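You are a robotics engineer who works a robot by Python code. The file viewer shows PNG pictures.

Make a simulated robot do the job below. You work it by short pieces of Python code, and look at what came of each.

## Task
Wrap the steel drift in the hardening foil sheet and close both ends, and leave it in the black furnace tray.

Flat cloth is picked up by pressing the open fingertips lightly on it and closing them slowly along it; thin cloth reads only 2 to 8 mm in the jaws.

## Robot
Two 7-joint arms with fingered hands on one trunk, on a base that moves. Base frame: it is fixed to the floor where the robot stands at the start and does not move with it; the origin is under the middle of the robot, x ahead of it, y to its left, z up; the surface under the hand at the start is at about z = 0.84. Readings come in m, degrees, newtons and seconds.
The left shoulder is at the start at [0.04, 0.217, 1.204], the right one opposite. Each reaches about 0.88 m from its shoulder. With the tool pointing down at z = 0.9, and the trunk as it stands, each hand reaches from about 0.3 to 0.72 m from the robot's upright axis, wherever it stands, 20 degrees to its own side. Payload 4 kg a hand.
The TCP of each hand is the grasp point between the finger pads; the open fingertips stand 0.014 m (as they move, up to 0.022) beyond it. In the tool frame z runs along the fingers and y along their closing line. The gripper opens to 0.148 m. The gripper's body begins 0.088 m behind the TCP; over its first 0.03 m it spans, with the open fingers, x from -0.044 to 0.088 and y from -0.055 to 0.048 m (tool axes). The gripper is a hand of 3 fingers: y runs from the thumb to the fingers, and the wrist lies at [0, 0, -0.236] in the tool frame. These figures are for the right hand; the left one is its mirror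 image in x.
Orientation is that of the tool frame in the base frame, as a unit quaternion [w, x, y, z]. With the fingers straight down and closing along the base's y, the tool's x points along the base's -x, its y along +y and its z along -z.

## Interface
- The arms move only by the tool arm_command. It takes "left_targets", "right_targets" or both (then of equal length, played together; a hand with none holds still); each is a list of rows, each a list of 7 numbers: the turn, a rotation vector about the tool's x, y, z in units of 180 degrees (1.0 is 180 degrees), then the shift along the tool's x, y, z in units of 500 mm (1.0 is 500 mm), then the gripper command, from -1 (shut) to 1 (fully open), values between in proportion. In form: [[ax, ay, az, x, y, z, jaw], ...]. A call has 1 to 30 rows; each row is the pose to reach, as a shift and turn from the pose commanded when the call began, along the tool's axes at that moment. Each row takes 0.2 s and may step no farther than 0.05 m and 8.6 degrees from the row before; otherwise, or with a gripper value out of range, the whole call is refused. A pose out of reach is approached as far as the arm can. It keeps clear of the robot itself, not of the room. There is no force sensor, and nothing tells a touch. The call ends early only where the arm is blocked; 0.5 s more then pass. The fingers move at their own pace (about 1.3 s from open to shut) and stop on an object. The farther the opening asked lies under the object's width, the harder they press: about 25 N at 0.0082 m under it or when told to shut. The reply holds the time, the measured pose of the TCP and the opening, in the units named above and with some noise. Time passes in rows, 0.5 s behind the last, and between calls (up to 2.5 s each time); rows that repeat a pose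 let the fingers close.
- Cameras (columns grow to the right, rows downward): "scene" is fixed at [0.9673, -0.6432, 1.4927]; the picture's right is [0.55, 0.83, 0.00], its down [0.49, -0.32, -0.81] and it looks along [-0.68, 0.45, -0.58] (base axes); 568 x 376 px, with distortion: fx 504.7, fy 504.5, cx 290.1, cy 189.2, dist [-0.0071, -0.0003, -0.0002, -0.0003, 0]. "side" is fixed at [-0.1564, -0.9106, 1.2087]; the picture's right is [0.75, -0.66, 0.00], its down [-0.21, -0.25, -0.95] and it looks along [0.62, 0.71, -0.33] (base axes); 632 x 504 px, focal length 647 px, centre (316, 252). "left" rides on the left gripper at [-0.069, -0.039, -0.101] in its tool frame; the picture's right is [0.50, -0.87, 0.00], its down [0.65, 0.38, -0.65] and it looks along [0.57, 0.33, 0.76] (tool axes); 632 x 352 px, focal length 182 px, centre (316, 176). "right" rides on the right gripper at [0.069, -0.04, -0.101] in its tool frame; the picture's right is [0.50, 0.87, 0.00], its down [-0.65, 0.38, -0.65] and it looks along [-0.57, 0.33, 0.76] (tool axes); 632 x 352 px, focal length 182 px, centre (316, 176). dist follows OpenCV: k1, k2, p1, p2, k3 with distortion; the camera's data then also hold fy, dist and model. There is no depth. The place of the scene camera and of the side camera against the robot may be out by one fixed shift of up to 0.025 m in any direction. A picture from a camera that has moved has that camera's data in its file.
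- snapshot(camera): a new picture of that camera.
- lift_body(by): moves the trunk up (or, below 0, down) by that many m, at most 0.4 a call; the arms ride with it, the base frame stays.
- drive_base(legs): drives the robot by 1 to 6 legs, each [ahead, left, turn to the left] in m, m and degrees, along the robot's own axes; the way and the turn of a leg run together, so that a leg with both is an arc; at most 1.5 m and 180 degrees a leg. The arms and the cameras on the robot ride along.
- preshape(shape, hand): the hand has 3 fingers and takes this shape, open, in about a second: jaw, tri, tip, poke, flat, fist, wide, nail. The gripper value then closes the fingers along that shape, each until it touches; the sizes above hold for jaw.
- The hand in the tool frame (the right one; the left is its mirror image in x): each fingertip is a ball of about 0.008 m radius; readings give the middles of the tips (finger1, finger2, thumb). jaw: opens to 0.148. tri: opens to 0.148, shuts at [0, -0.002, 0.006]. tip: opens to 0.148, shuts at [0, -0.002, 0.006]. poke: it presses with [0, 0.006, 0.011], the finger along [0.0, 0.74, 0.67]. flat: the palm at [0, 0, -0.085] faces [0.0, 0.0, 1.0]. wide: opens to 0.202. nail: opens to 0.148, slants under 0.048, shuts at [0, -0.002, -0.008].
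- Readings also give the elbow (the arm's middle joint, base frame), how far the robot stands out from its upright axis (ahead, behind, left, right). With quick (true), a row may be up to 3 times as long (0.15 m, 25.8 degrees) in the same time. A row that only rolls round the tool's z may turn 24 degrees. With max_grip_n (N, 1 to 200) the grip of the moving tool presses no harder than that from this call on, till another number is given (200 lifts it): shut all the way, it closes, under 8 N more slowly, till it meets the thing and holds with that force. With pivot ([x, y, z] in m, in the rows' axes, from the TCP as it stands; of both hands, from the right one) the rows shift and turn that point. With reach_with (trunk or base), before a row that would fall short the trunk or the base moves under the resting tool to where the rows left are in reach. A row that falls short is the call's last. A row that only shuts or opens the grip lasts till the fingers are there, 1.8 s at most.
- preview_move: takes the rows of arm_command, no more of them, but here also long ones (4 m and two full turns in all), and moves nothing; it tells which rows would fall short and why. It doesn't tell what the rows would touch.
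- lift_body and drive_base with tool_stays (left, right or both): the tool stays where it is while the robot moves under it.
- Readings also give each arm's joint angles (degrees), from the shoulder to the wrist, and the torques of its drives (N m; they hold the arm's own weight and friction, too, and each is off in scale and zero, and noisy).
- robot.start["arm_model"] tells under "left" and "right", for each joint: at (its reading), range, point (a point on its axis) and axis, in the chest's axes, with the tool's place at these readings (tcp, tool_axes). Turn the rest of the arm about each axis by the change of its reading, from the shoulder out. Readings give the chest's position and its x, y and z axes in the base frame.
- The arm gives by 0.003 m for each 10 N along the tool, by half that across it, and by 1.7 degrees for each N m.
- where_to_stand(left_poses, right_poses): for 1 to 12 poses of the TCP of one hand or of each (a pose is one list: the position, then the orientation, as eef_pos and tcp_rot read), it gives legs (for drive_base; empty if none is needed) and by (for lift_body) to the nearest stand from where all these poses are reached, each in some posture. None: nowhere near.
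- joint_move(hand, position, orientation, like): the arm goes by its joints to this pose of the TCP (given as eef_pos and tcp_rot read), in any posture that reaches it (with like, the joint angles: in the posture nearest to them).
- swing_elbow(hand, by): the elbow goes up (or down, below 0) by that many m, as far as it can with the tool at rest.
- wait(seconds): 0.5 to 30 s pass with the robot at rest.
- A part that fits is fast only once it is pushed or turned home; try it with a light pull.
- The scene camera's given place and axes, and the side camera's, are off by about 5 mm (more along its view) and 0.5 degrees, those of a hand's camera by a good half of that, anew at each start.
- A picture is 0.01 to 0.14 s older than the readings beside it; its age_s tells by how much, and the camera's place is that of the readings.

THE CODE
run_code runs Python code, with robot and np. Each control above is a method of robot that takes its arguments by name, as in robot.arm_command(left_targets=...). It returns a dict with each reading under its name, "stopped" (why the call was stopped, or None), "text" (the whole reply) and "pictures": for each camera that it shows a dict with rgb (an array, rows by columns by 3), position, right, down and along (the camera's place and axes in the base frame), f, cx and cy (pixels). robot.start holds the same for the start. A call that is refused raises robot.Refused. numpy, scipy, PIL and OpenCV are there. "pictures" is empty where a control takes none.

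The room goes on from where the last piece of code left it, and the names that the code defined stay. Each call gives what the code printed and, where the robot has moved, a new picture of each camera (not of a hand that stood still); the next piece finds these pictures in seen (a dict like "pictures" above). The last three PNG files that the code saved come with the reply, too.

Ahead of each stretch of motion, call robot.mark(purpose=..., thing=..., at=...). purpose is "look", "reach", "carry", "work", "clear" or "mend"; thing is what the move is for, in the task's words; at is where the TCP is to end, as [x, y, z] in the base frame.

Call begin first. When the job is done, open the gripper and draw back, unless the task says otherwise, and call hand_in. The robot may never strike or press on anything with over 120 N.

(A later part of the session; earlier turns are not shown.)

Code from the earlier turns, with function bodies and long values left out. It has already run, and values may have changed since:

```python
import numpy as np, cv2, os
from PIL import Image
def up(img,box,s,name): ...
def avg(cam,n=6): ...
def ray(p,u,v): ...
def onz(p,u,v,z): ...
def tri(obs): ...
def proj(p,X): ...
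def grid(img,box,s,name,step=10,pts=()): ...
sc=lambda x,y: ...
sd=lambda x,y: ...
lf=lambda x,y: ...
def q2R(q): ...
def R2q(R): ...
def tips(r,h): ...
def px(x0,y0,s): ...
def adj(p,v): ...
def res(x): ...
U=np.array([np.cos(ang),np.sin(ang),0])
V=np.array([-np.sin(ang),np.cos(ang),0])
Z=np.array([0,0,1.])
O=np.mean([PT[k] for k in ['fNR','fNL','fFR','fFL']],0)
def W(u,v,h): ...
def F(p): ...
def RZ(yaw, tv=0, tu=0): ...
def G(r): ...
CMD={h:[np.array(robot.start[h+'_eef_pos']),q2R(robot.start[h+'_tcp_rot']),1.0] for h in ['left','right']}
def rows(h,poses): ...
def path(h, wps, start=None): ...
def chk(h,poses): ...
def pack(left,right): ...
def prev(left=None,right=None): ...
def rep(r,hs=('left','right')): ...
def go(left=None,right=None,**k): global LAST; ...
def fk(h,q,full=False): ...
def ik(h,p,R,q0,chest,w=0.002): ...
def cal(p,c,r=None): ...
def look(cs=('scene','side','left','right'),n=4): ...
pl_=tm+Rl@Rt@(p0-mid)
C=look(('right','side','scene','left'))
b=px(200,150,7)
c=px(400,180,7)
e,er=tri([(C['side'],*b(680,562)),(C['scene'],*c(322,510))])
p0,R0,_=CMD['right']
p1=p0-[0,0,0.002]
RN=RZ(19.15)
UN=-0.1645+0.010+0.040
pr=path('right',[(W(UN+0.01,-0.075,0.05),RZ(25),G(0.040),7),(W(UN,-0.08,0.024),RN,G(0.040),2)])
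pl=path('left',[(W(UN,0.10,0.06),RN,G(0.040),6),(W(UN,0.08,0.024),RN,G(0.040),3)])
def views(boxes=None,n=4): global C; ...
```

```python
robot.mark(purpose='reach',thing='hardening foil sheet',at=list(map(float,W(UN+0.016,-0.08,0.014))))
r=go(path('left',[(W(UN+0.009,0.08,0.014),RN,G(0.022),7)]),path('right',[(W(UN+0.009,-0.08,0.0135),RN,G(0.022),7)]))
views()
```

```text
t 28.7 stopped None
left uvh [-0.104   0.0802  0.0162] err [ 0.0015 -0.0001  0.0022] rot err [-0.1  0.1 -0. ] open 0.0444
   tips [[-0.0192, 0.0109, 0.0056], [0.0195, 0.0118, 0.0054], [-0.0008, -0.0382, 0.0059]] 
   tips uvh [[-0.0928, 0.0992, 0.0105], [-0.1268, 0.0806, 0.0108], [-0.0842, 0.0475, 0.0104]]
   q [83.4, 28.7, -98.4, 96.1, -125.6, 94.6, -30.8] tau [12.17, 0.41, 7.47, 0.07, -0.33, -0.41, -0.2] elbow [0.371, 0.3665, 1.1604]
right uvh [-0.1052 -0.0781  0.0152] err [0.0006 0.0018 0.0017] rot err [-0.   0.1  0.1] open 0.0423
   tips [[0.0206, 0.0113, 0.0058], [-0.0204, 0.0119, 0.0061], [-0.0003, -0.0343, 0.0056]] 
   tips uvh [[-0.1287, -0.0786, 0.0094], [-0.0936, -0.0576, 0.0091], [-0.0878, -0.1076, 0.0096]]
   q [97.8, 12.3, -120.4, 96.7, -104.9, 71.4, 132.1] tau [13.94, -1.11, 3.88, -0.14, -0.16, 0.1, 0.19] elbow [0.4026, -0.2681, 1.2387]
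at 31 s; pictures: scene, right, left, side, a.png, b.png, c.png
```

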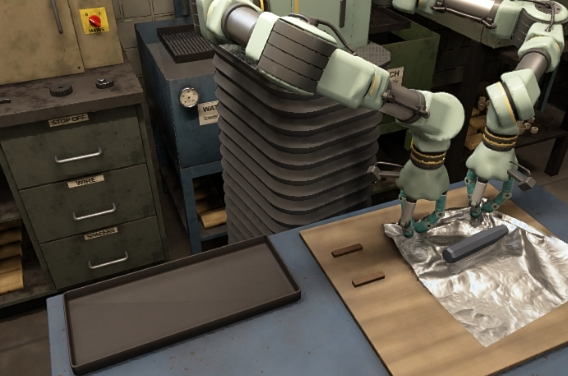

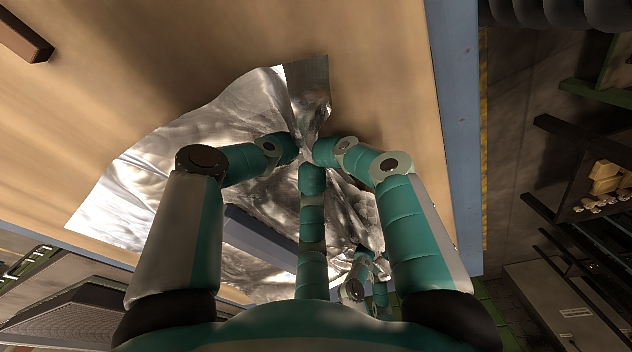

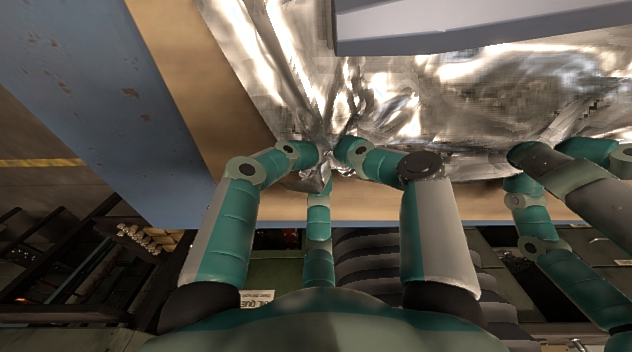

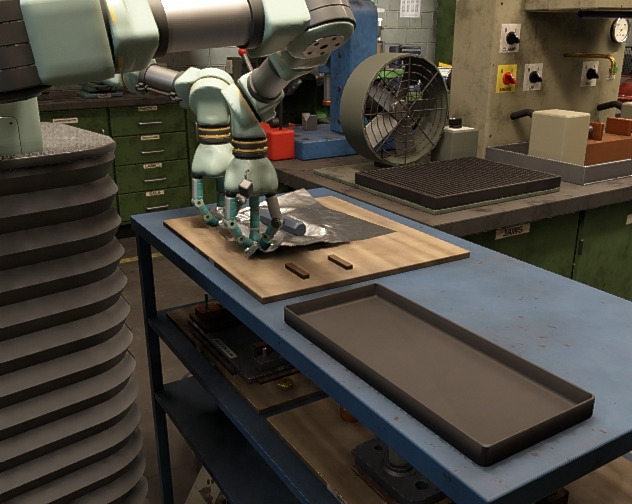

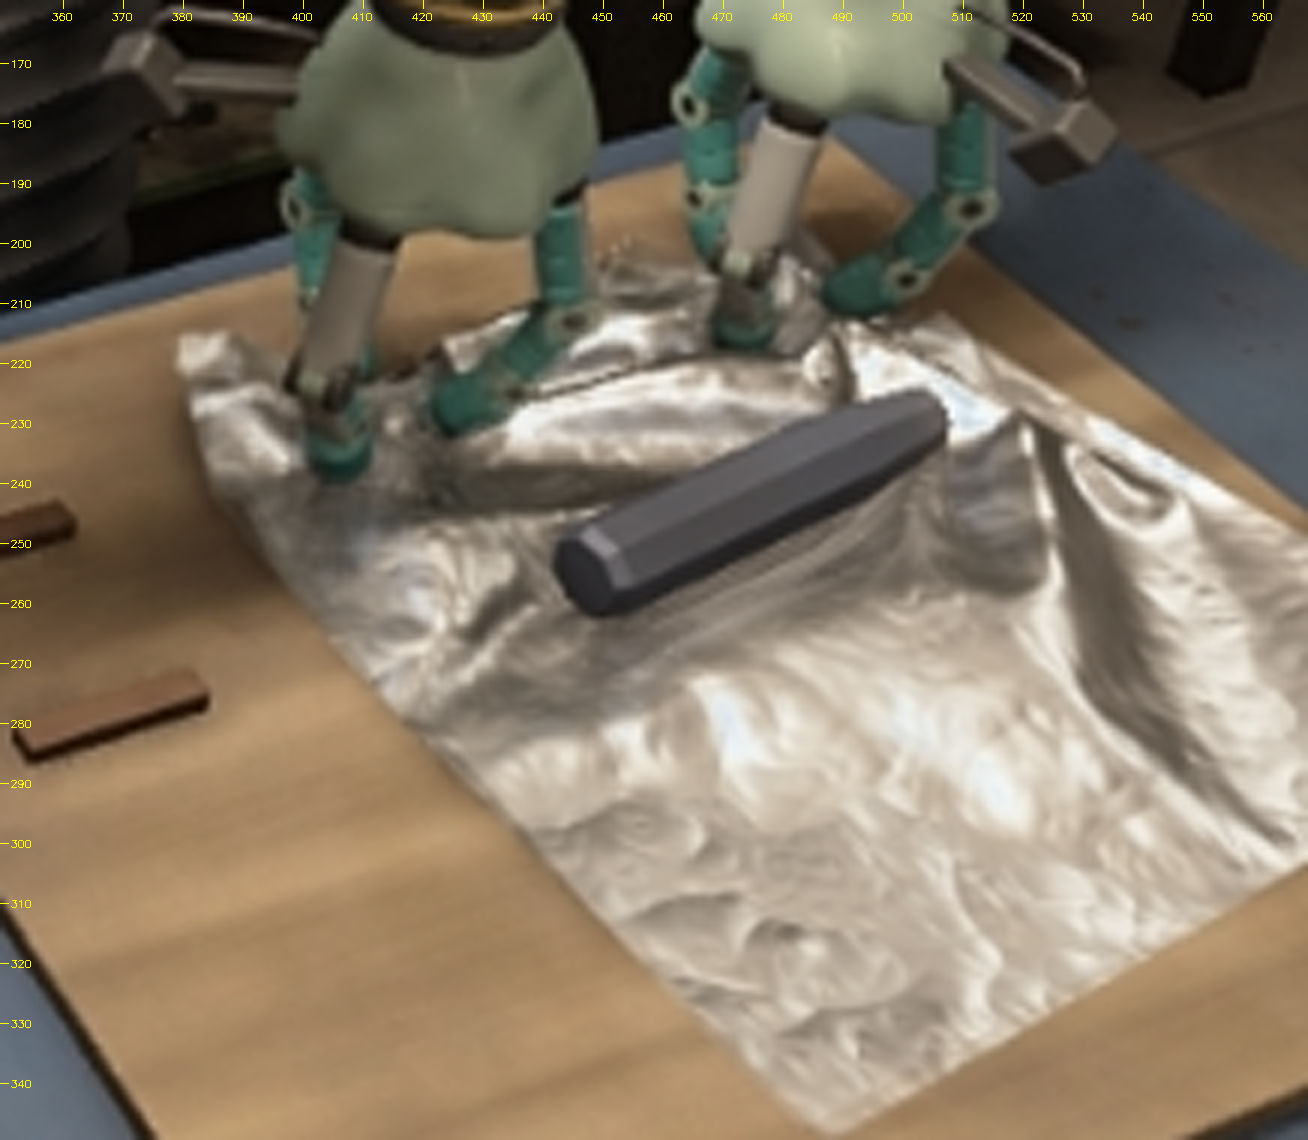

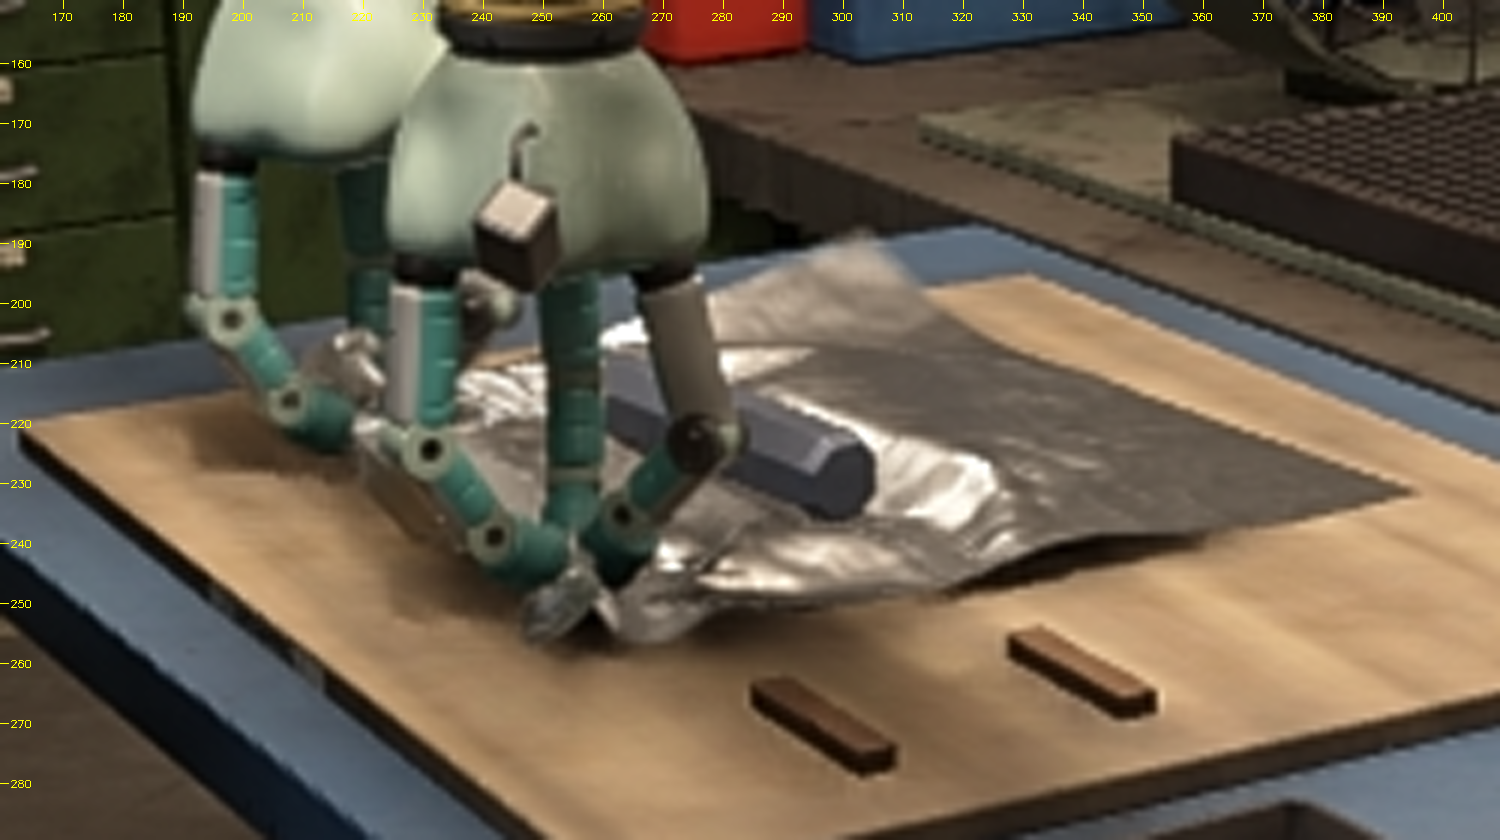

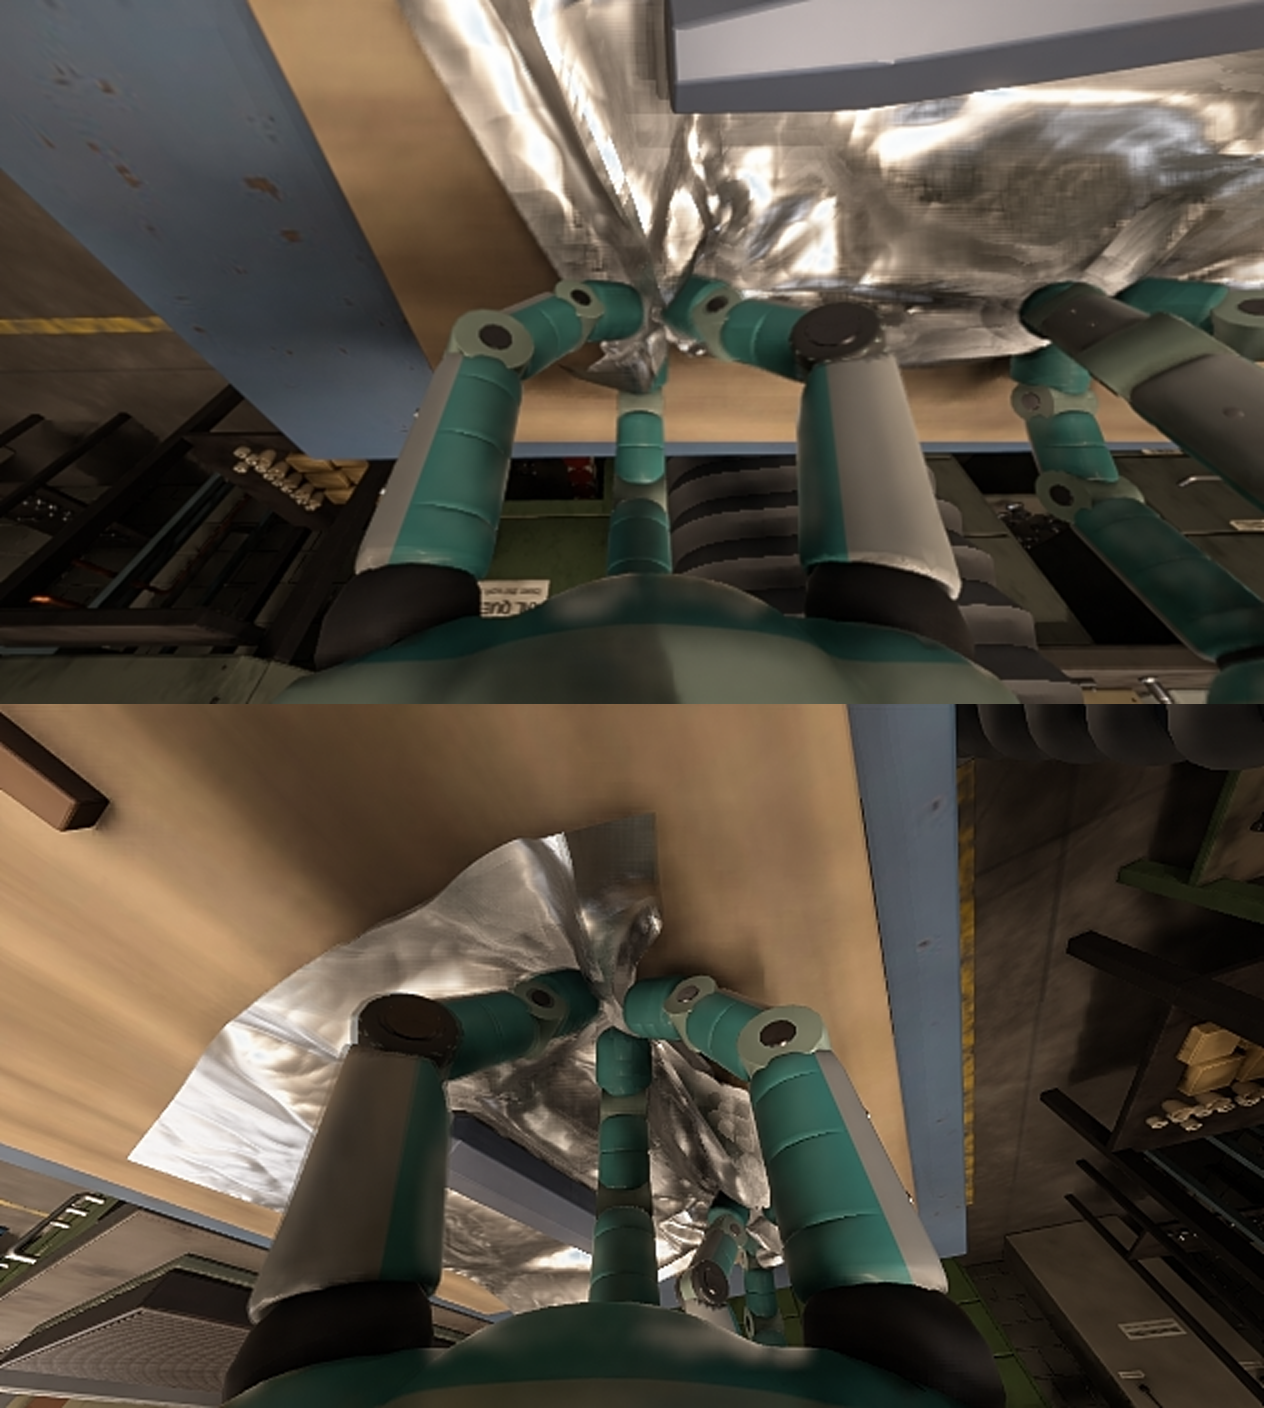

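```python
views()
def ortho(p,h=0.0,name=None,ur=(-0.22,0.22),vr=(-0.26,0.22),s=2000):
    us=np.arange(ur[1],ur[0],-1/s);vs=np.arange(vr[1],vr[0],-1/s)
    uu,vv=np.meshgrid(us,vs,indexing='ij')
    X=O+uu[...,None]*U+vv[...,None]*V+h*Z-p['position']
    z=X@p['along'];x=X@p['right']/z;y=X@p['down']/z
    if 'dist' in p:
        k=p['dist'];r2=x*x+y*y;sx=1+k[0]*r2;x=x*sx;y=y*sx
    im=cv2.remap(p['rgb'],(p['cx']+p['f']*x).astype(np.float32),(p['cy']+p['f']*y).astype(np.float32),cv2.INTER_CUBIC);im[z<=0]=0
    for u in np.arange(-0.5,0.5,0.05):
        Y=int((ur[1]-u)*s);Xx=int((vr[1]-u)*s)
        cv2.line(im,(0,Y),(10,Y),(255,255,0));cv2.putText(im,'%.2f'%u,(12,Y+4),0,0.4,(255,255,0))
        cv2.line(im,(Xx,0),(Xx,10),(255,255,0));cv2.putText(im,'%.2f'%u,(Xx-15,22),0,0.4,(255,255,0))
        for v in np.arange(-0.8,0.5,0.05): cv2.circle(im,(int((vr[1]-v)*s),Y),1,(255,0,0),-1)
    if name: Image.fromarray(im).save(name)
    return im
Image.fromarray(np.hstack([ortho(C['scene'],0.005),ortho(C['right'],0.005)])).save('d.png')
```

```text
at 31 s; pictures: b.png, c.png, d.png
```

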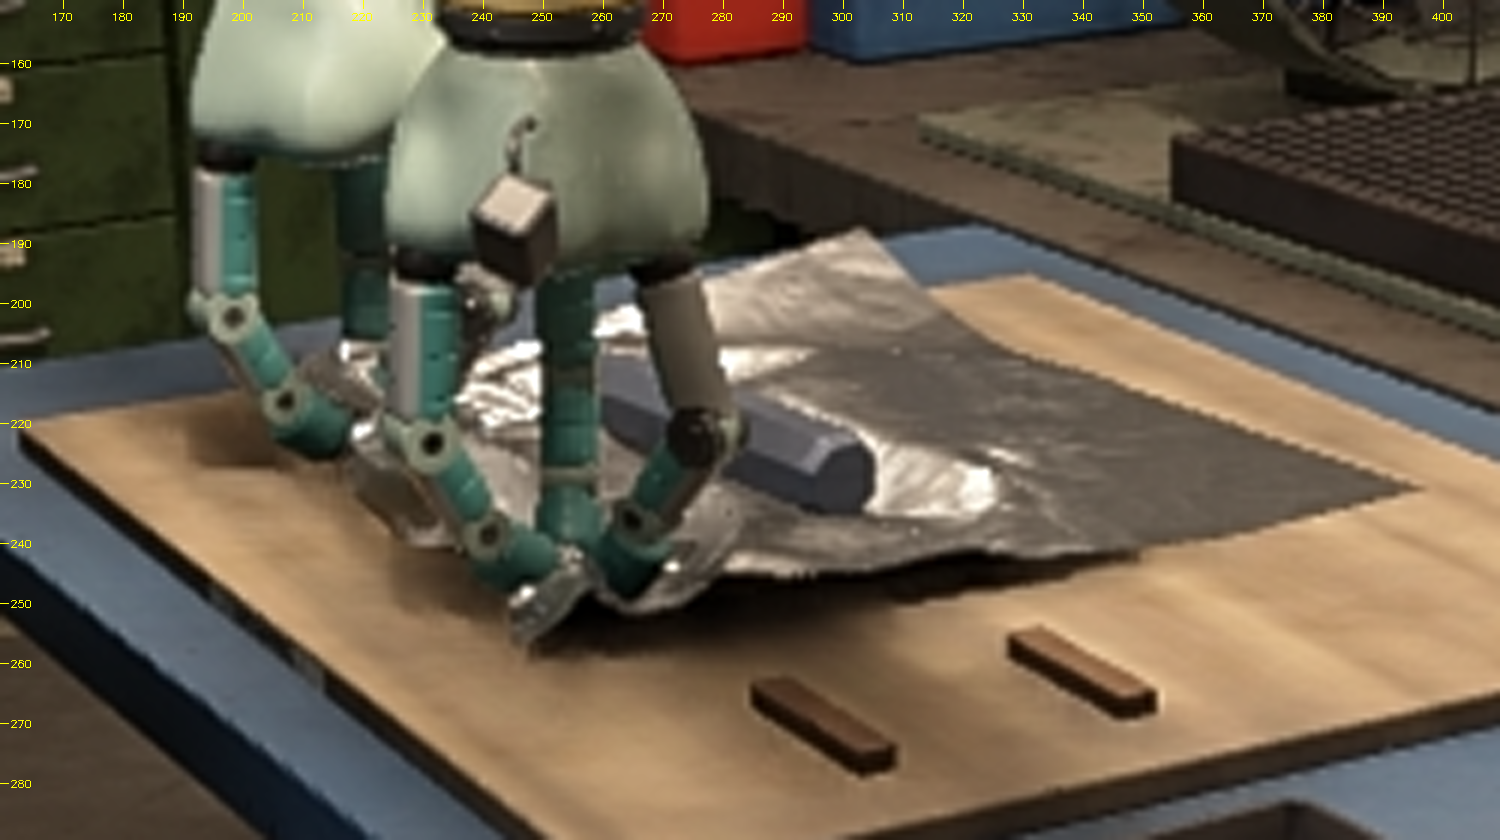

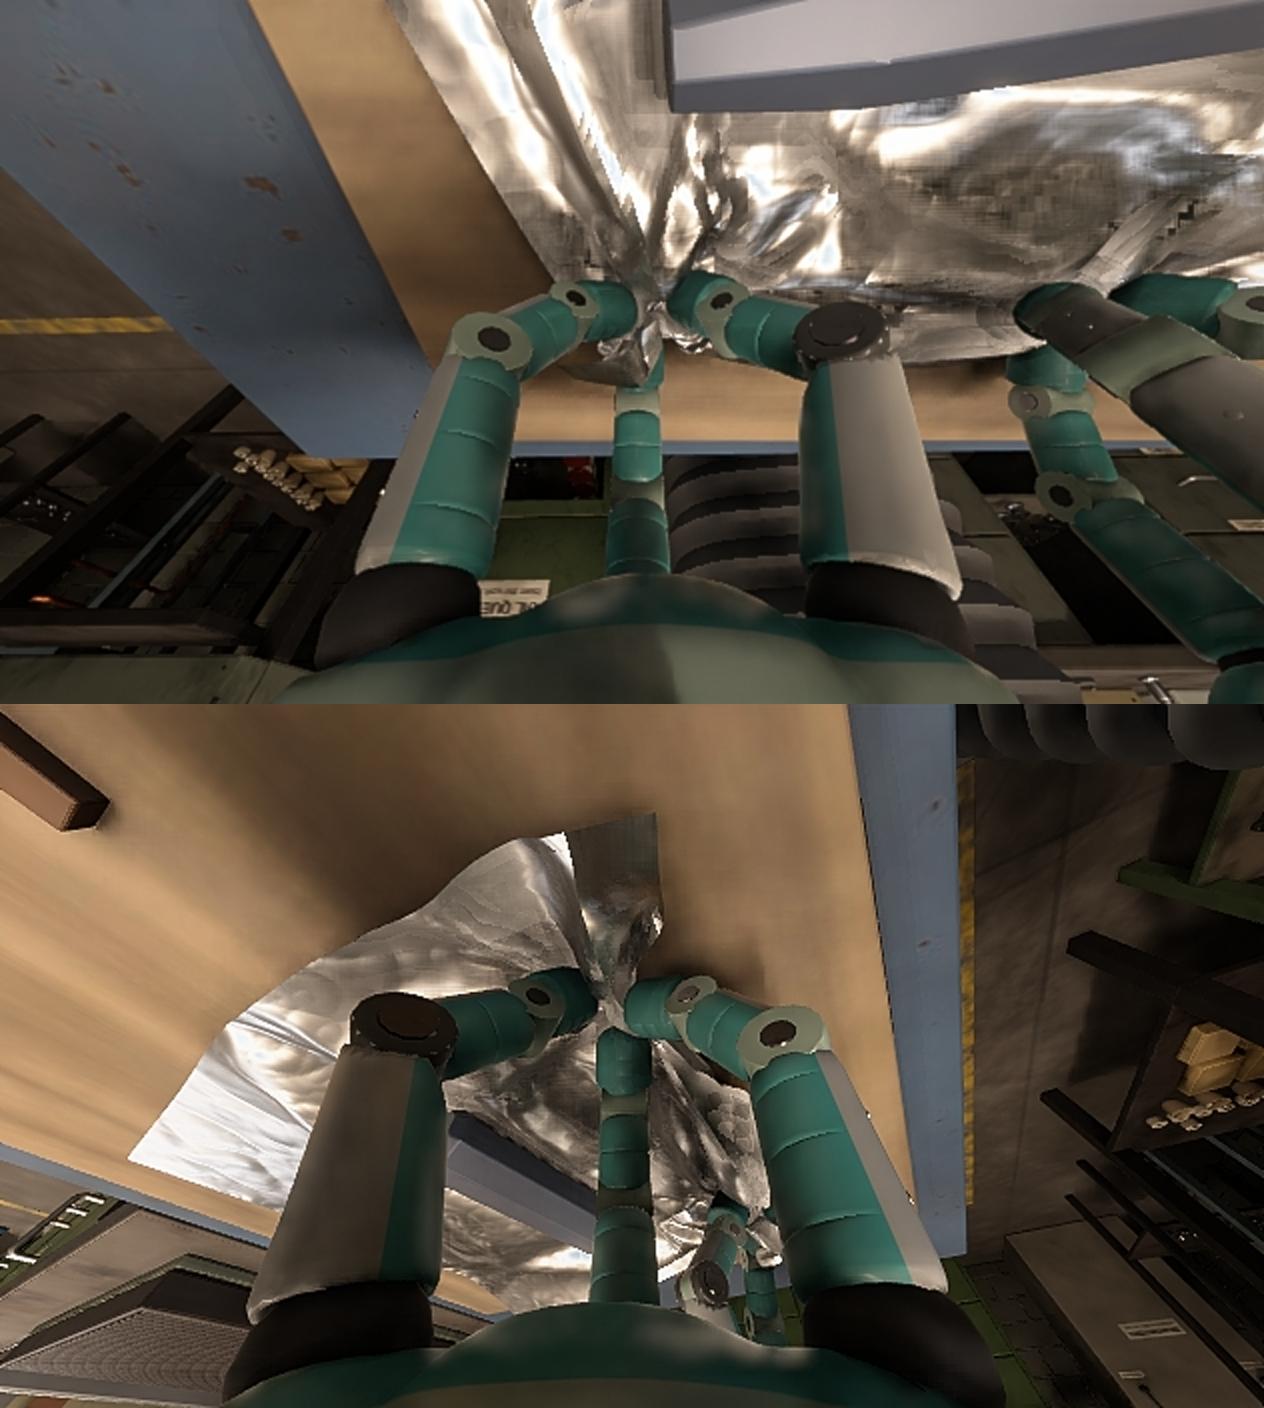

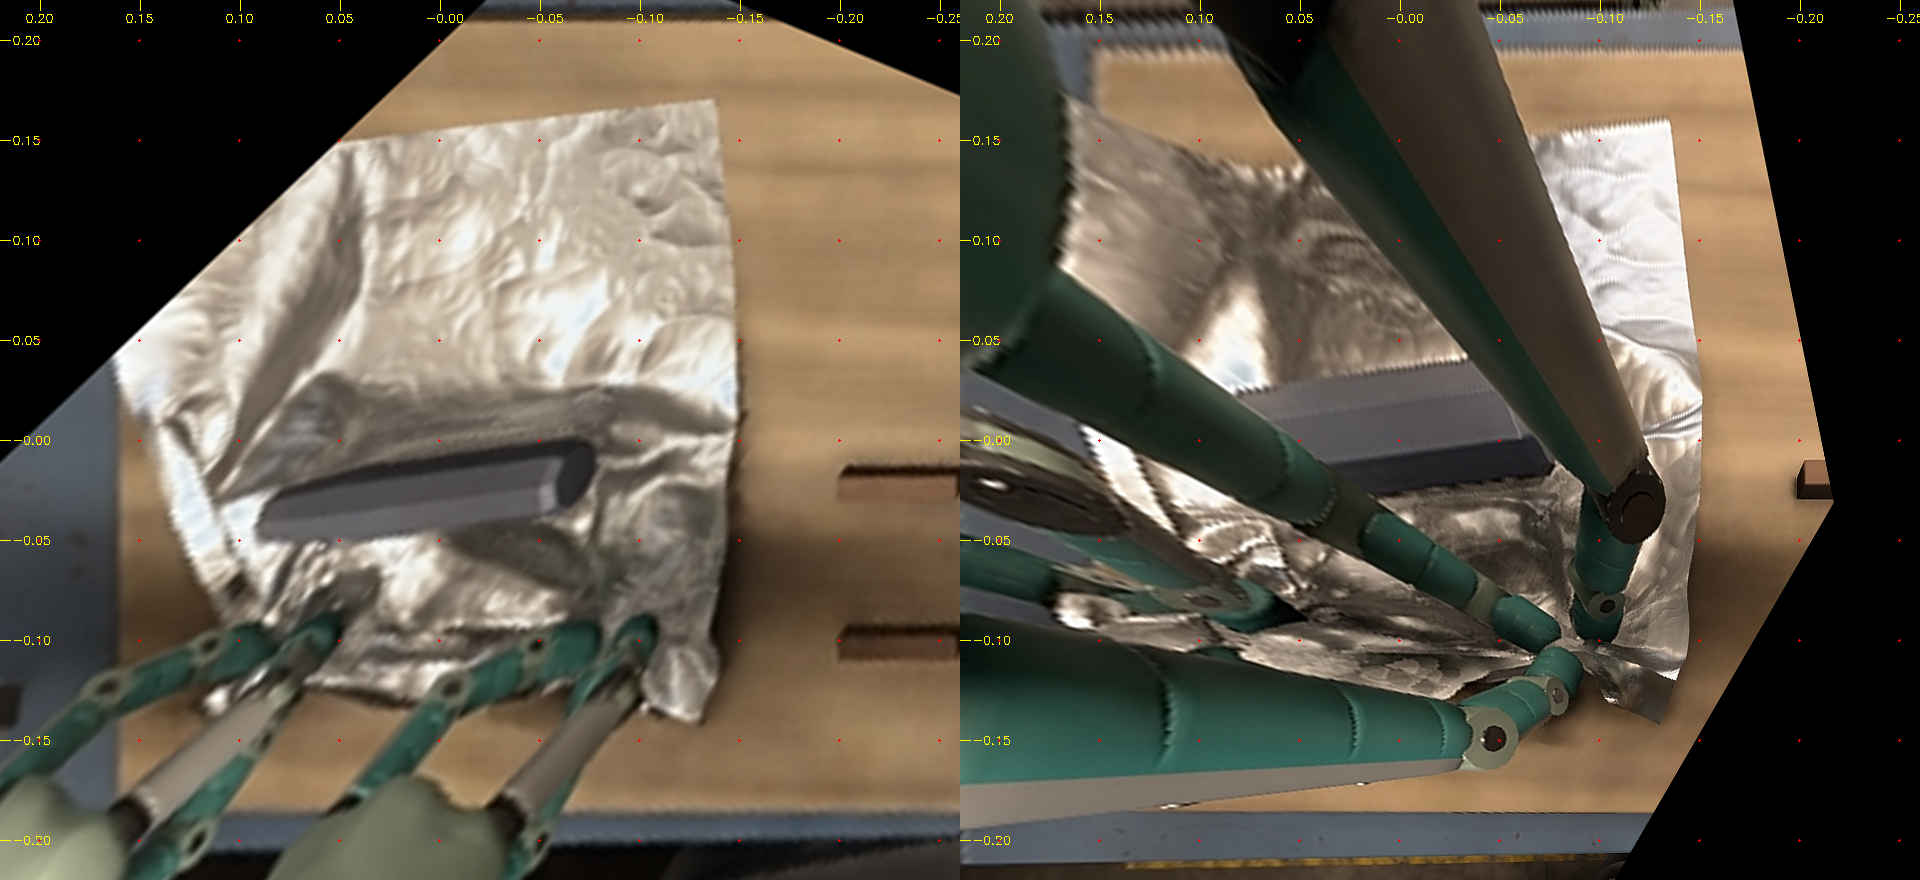

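```python
robot.mark(purpose='work',thing='hardening foil sheet',at=list(map(float,W(-0.04,-0.08,0.085))))
r=go(path('left',[(W(UN+0.012,0.08,0.015),RN,-1,3),(W(UN+0.012,0.08,0.015),RN,-1,1)]),path('right',[(W(UN+0.012,-0.08,0.0145),RN,-1,3),(W(UN+0.012,-0.08,0.0145),RN,-1,1)]))
r=go(path('left',[(W(-0.100,0.08,0.035),RN,-1,2),(W(-0.080,0.078,0.065),RN,-1,3),(W(-0.05,0.076,0.083),RN,-1,3)]),
     path('right',[(W(-0.099,-0.08,0.035),RN,-1,2),(W(-0.075,-0.082,0.069),RN,-1,3),(W(-0.038,-0.084,0.090),RN,-1,3)]))
views()
```

```text
t 32.3 stopped None
left uvh [-0.1012  0.0795  0.0147] err [ 0.0011 -0.0007 -0.0003] rot err [-0.2 -0.  -0. ] open 0.0122
   tips [[-0.0075, 0.0025, 0.0024], [0.0068, 0.0019, 0.0036], [0.0004, -0.0107, 0.0035]] 
   tips uvh [[-0.096, 0.0854, 0.0123], [-0.1081, 0.0777, 0.0111], [-0.0962, 0.07, 0.0112]]
   q [83.4, 28.5, -98.4, 95.6, -125.5, 94.4, -31.1] tau [13.41, 0.81, 9.11, 0.57, -0.09, -0.09, -0.17] elbow [0.3731, 0.3651, 1.1615]
right uvh [-0.1034 -0.0794  0.0132] err [-0.0007  0.0008 -0.0013] rot err [-0.   0.2  0.1] open 0.0111
   tips [[0.0071, 0.0022, 0.0039], [-0.0071, 0.0009, 0.003], [0.0004, -0.0099, 0.0035]] 
   tips uvh [[-0.1106, -0.081, 0.0093], [-0.0977, -0.075, 0.0102], [-0.0988, -0.0881, 0.0097]]
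   q [97.7, 12.3, -120.5, 96.2, -104.8, 71.5, 131.6] tau [15.8, -1.02, 5.79, -0.1, 0.0, 0.03, 0.05] elbow [0.402, -0.2677, 1.2399]
t 34.5 stopped None
left uvh [-0.0482  0.0763  0.0828] err [ 0.0018 -0.     -0.0002] rot err [-0.1  0.1 -0. ] open 0.0122
   tips [[-0.0075, 0.0025, 0.0024], [0.0068, 0.0019, 0.0036], [0.0004, -0.0107, 0.0035]] 
   tips uvh [[-0.0429, 0.0822, 0.0804], [-0.055, 0.0746, 0.0792], [-0.0432, 0.0668, 0.0793]]
   q [91.1, 23.1, -97.5, 83.3, -118.9, 99.7, -41.5] tau [15.39, 0.52, 8.73, 0.5, -0.16, -0.16, -0.02] elbow [0.3877, 0.3308, 1.208]
right uvh [-0.0376 -0.0834  0.0903] err [0.0005 0.0006 0.0003] rot err [-0.   0.2  0.1] open 0.0111
   tips [[0.0071, 0.0022, 0.0039], [-0.0071, 0.0009, 0.003], [0.0004, -0.0099, 0.0035]] 
   tips uvh [[-0.0449, -0.085, 0.0864], [-0.032, -0.079, 0.0873], [-0.033, -0.0921, 0.0868]]
   q [104.0, 13.0, -117.9, 84.3, -95.6, 80.0, 112.6] tau [17.73, -0.79, 5.5, -1.37, -0.05, 0.17, 0.09] elbow [0.3921, -0.2734, 1.2778]
at 35 s; pictures: scene, right, left, side, a.png, b.png, c.png
```

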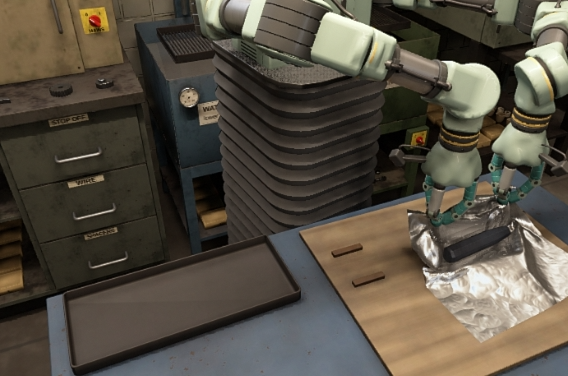

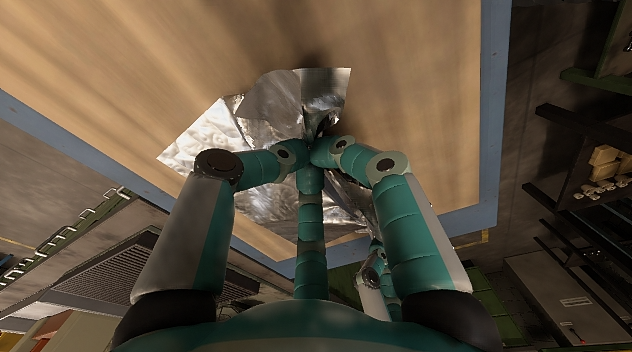

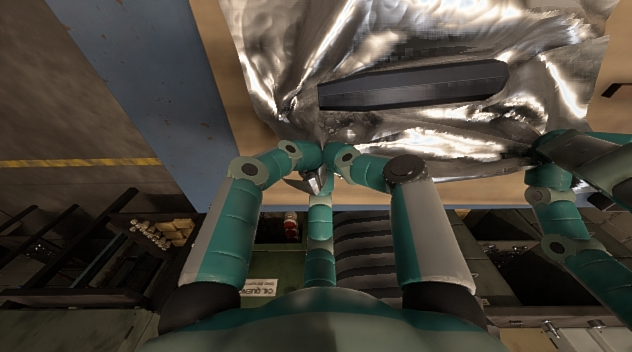

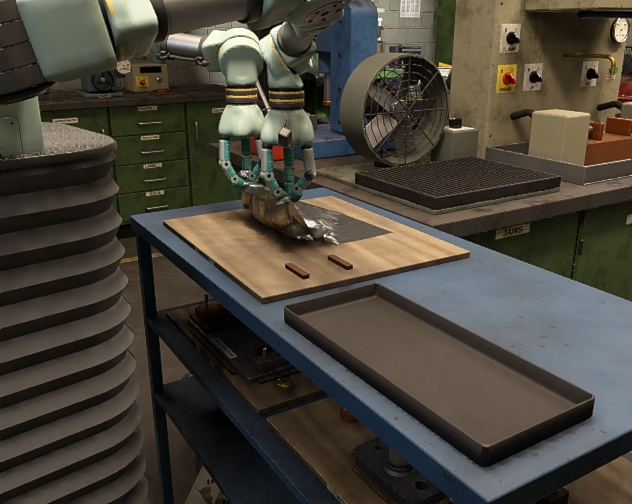

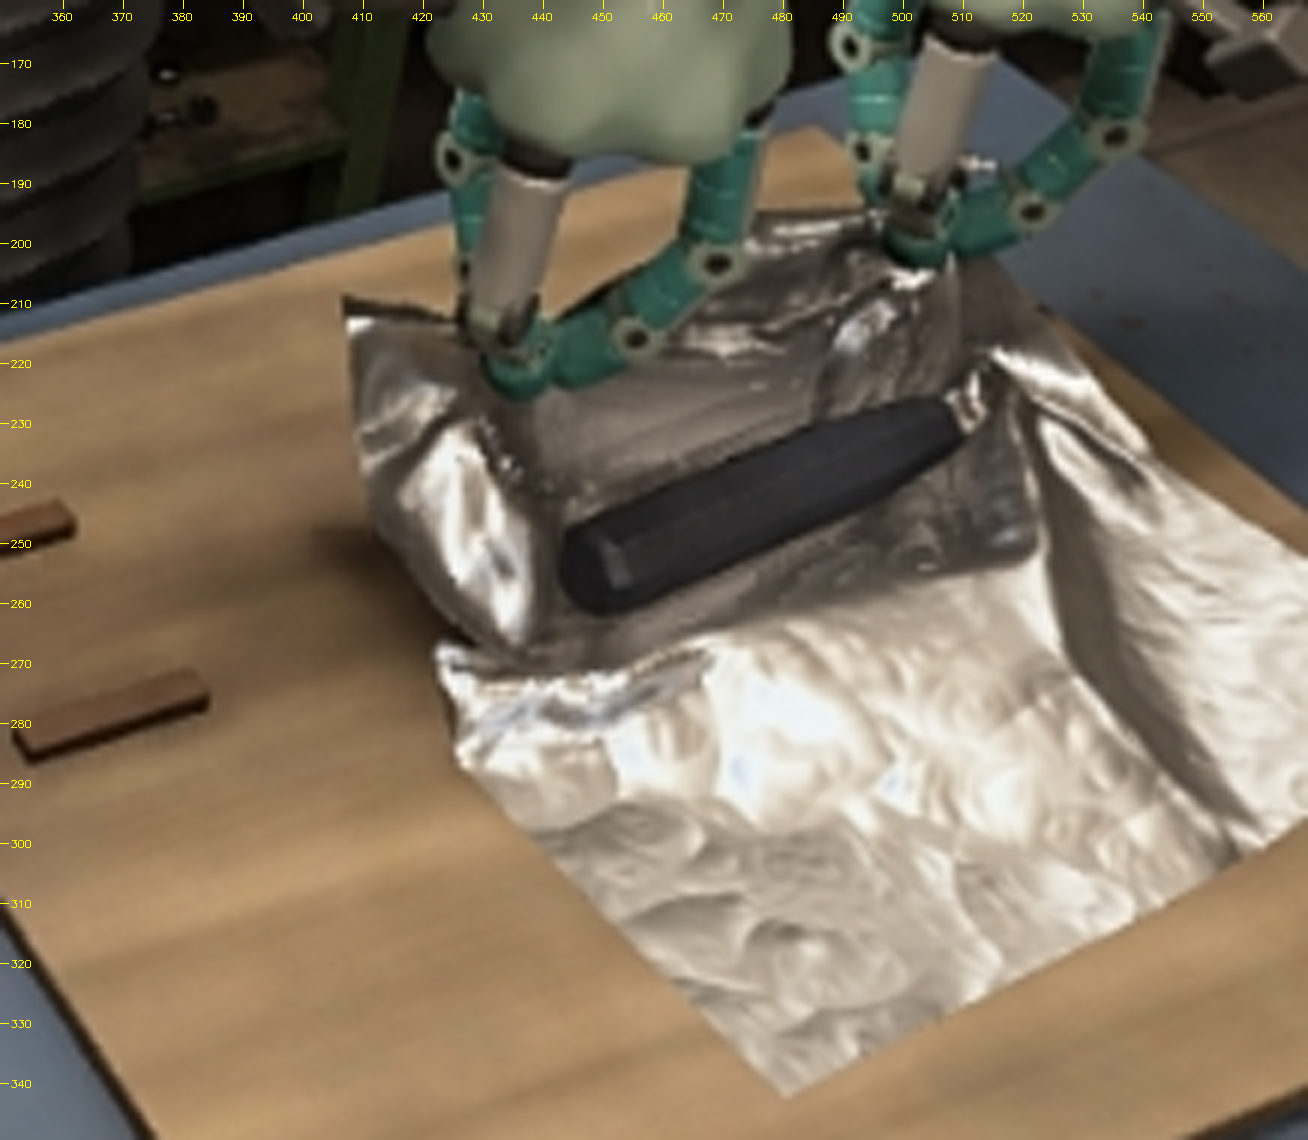

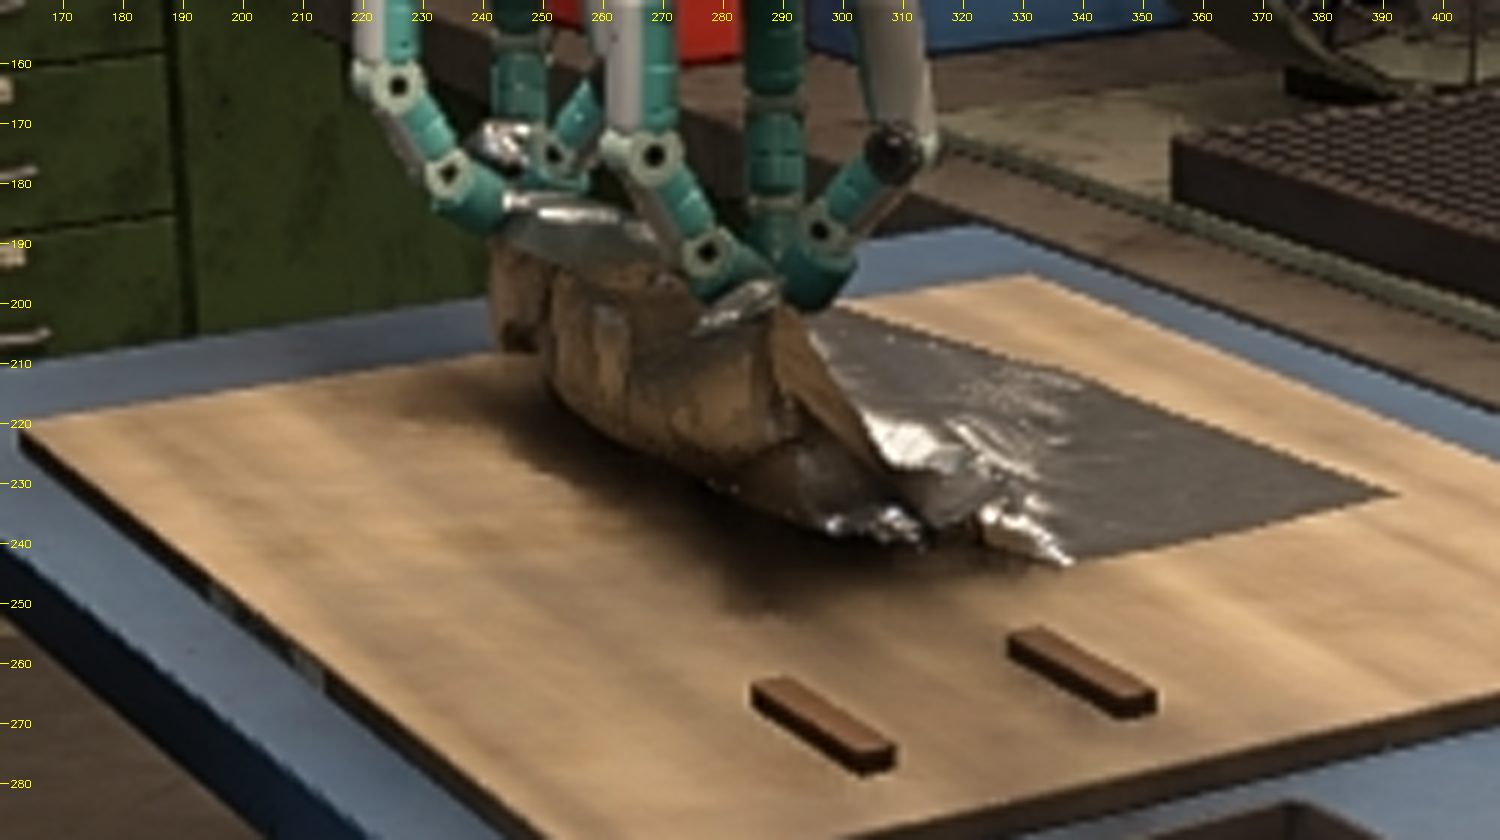

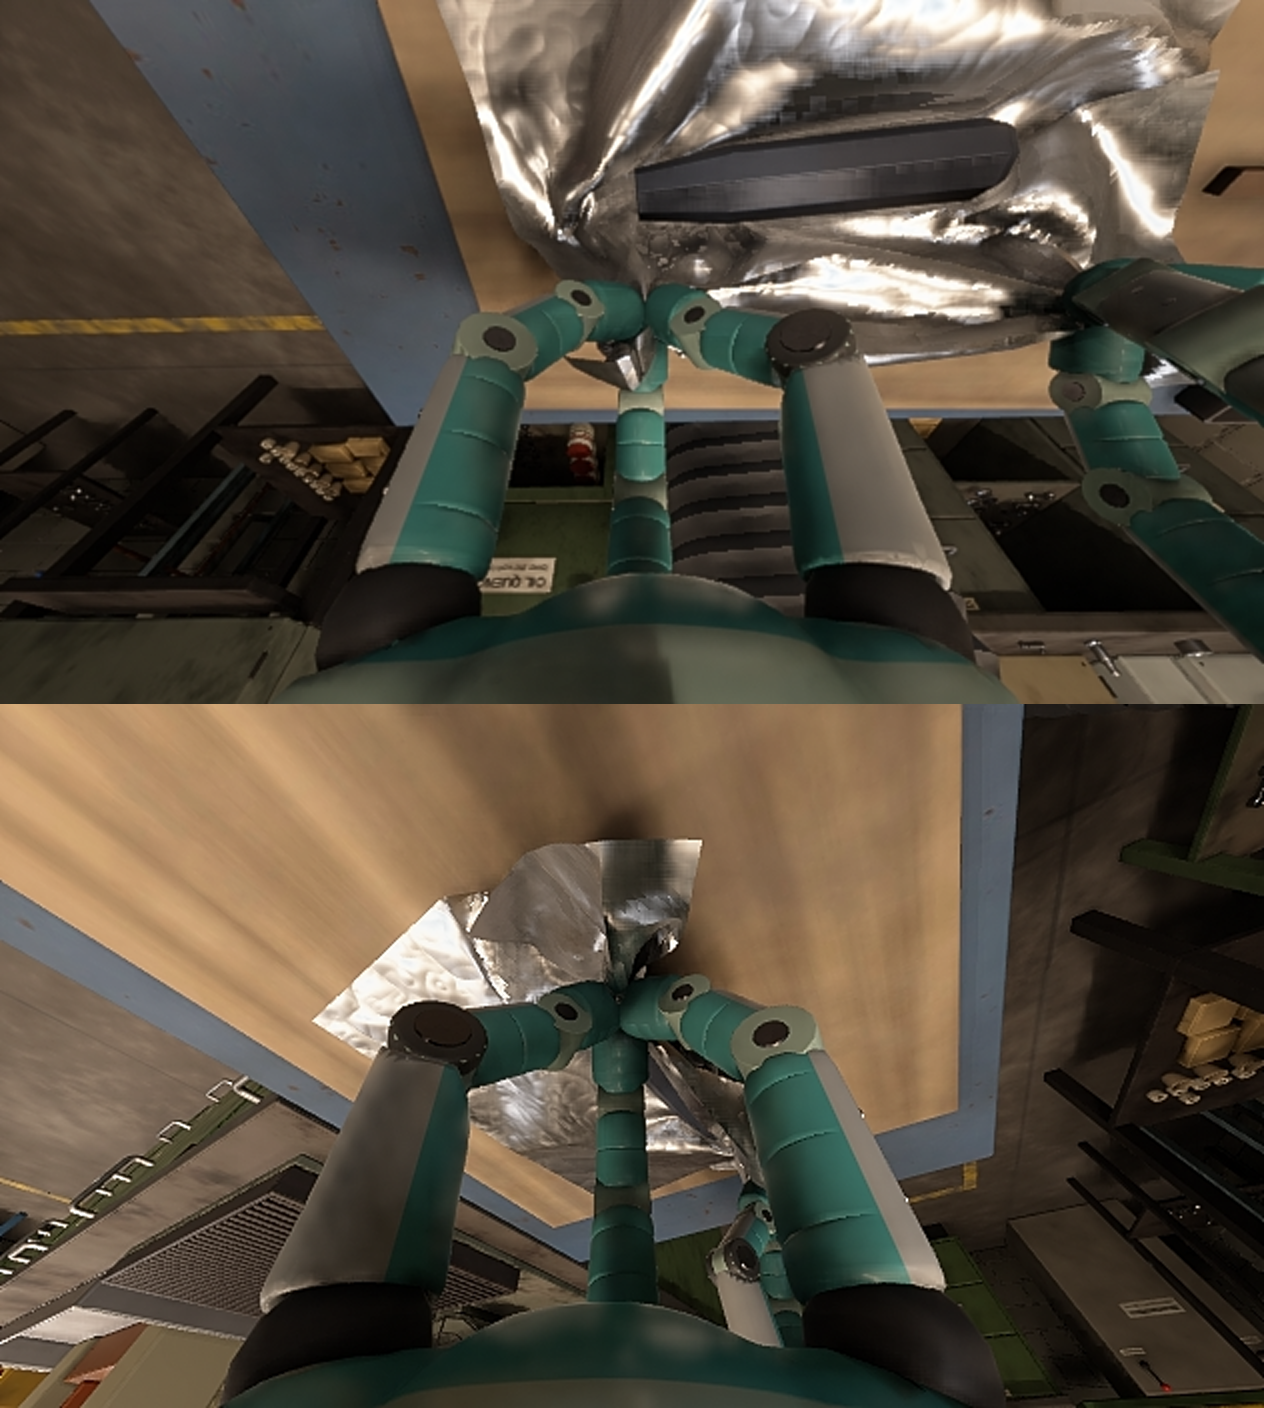

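```python
robot.mark(purpose='work',thing='hardening foil sheet',at=list(map(float,W(0.042,-0.086,0.02))))
pl=path('left',[(W(-0.012,0.080,0.078),RN,-1,3),(W(0.020,0.082,0.052),RN,-1,3),(W(0.032,0.083,0.022),RN,-1,3)])
pr=path('right',[(W(0.002,-0.085,0.084),RN,-1,3),(W(0.033,-0.085,0.055),RN,-1,3),(W(0.043,-0.085,0.022),RN,-1,3)])
prev(pl,pr)
r=go(pl,pr)
views({'scene':(380,160,568,350),'side':(200,150,410,280)})
```

```text
{'left': (np.float64(0.0152), np.float64(0.0), 9), 'right': (np.float64(0.0157), np.float64(0.0), 9)}
every row is in reach
left fingertips at the last pose, as now bent (base frame): [[0.645, 0.104, 0.871], [0.632, 0.099, 0.87], [0.643, 0.089, 0.871]]
right fingertips at the last pose, as now bent (base frame): [[0.61, -0.066, 0.869], [0.624, -0.063, 0.87], [0.621, -0.075, 0.87]]
t 36.9 stopped None
left uvh [0.0345 0.0822 0.0256] err [ 0.0023 -0.0013  0.0036] rot err [-0.2 -0.  -0. ] open 0.0122
   tips [[-0.0075, 0.0025, 0.0024], [0.0068, 0.0019, 0.0036], [0.0004, -0.0107, 0.0035]] 
   tips uvh [[0.0397, 0.0881, 0.0232], [0.0277, 0.0804, 0.022], [0.0395, 0.0727, 0.0221]]
   q [84.9, 9.6, -99.3, 48.6, -115.4, 94.3, -60.2] tau [14.3, 0.99, 4.61, -0.15, -0.39, -0.28, -0.17] elbow [0.4054, 0.2502, 1.1657]
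right uvh [ 0.0432 -0.0836  0.02  ] err [ 0.0004  0.0013 -0.002 ] rot err [-0.   0.2  0.1] open 0.0111
   tips [[0.0071, 0.0022, 0.0039], [-0.0071, 0.0009, 0.003], [0.0004, -0.0099, 0.0035]] 
   tips uvh [[0.0359, -0.0853, 0.0161], [0.0488, -0.0793, 0.017], [0.0478, -0.0924, 0.0165]]
   q [92.7, 6.0, -119.5, 55.0, -93.1, 80.5, 92.3] tau [18.63, 0.09, 4.28, -0.82, -0.32, -0.08, 0.17] elbow [0.4041, -0.2308, 1.2061]
at 38 s; pictures: scene, right, left, side, a.png, b.png, c.png
```

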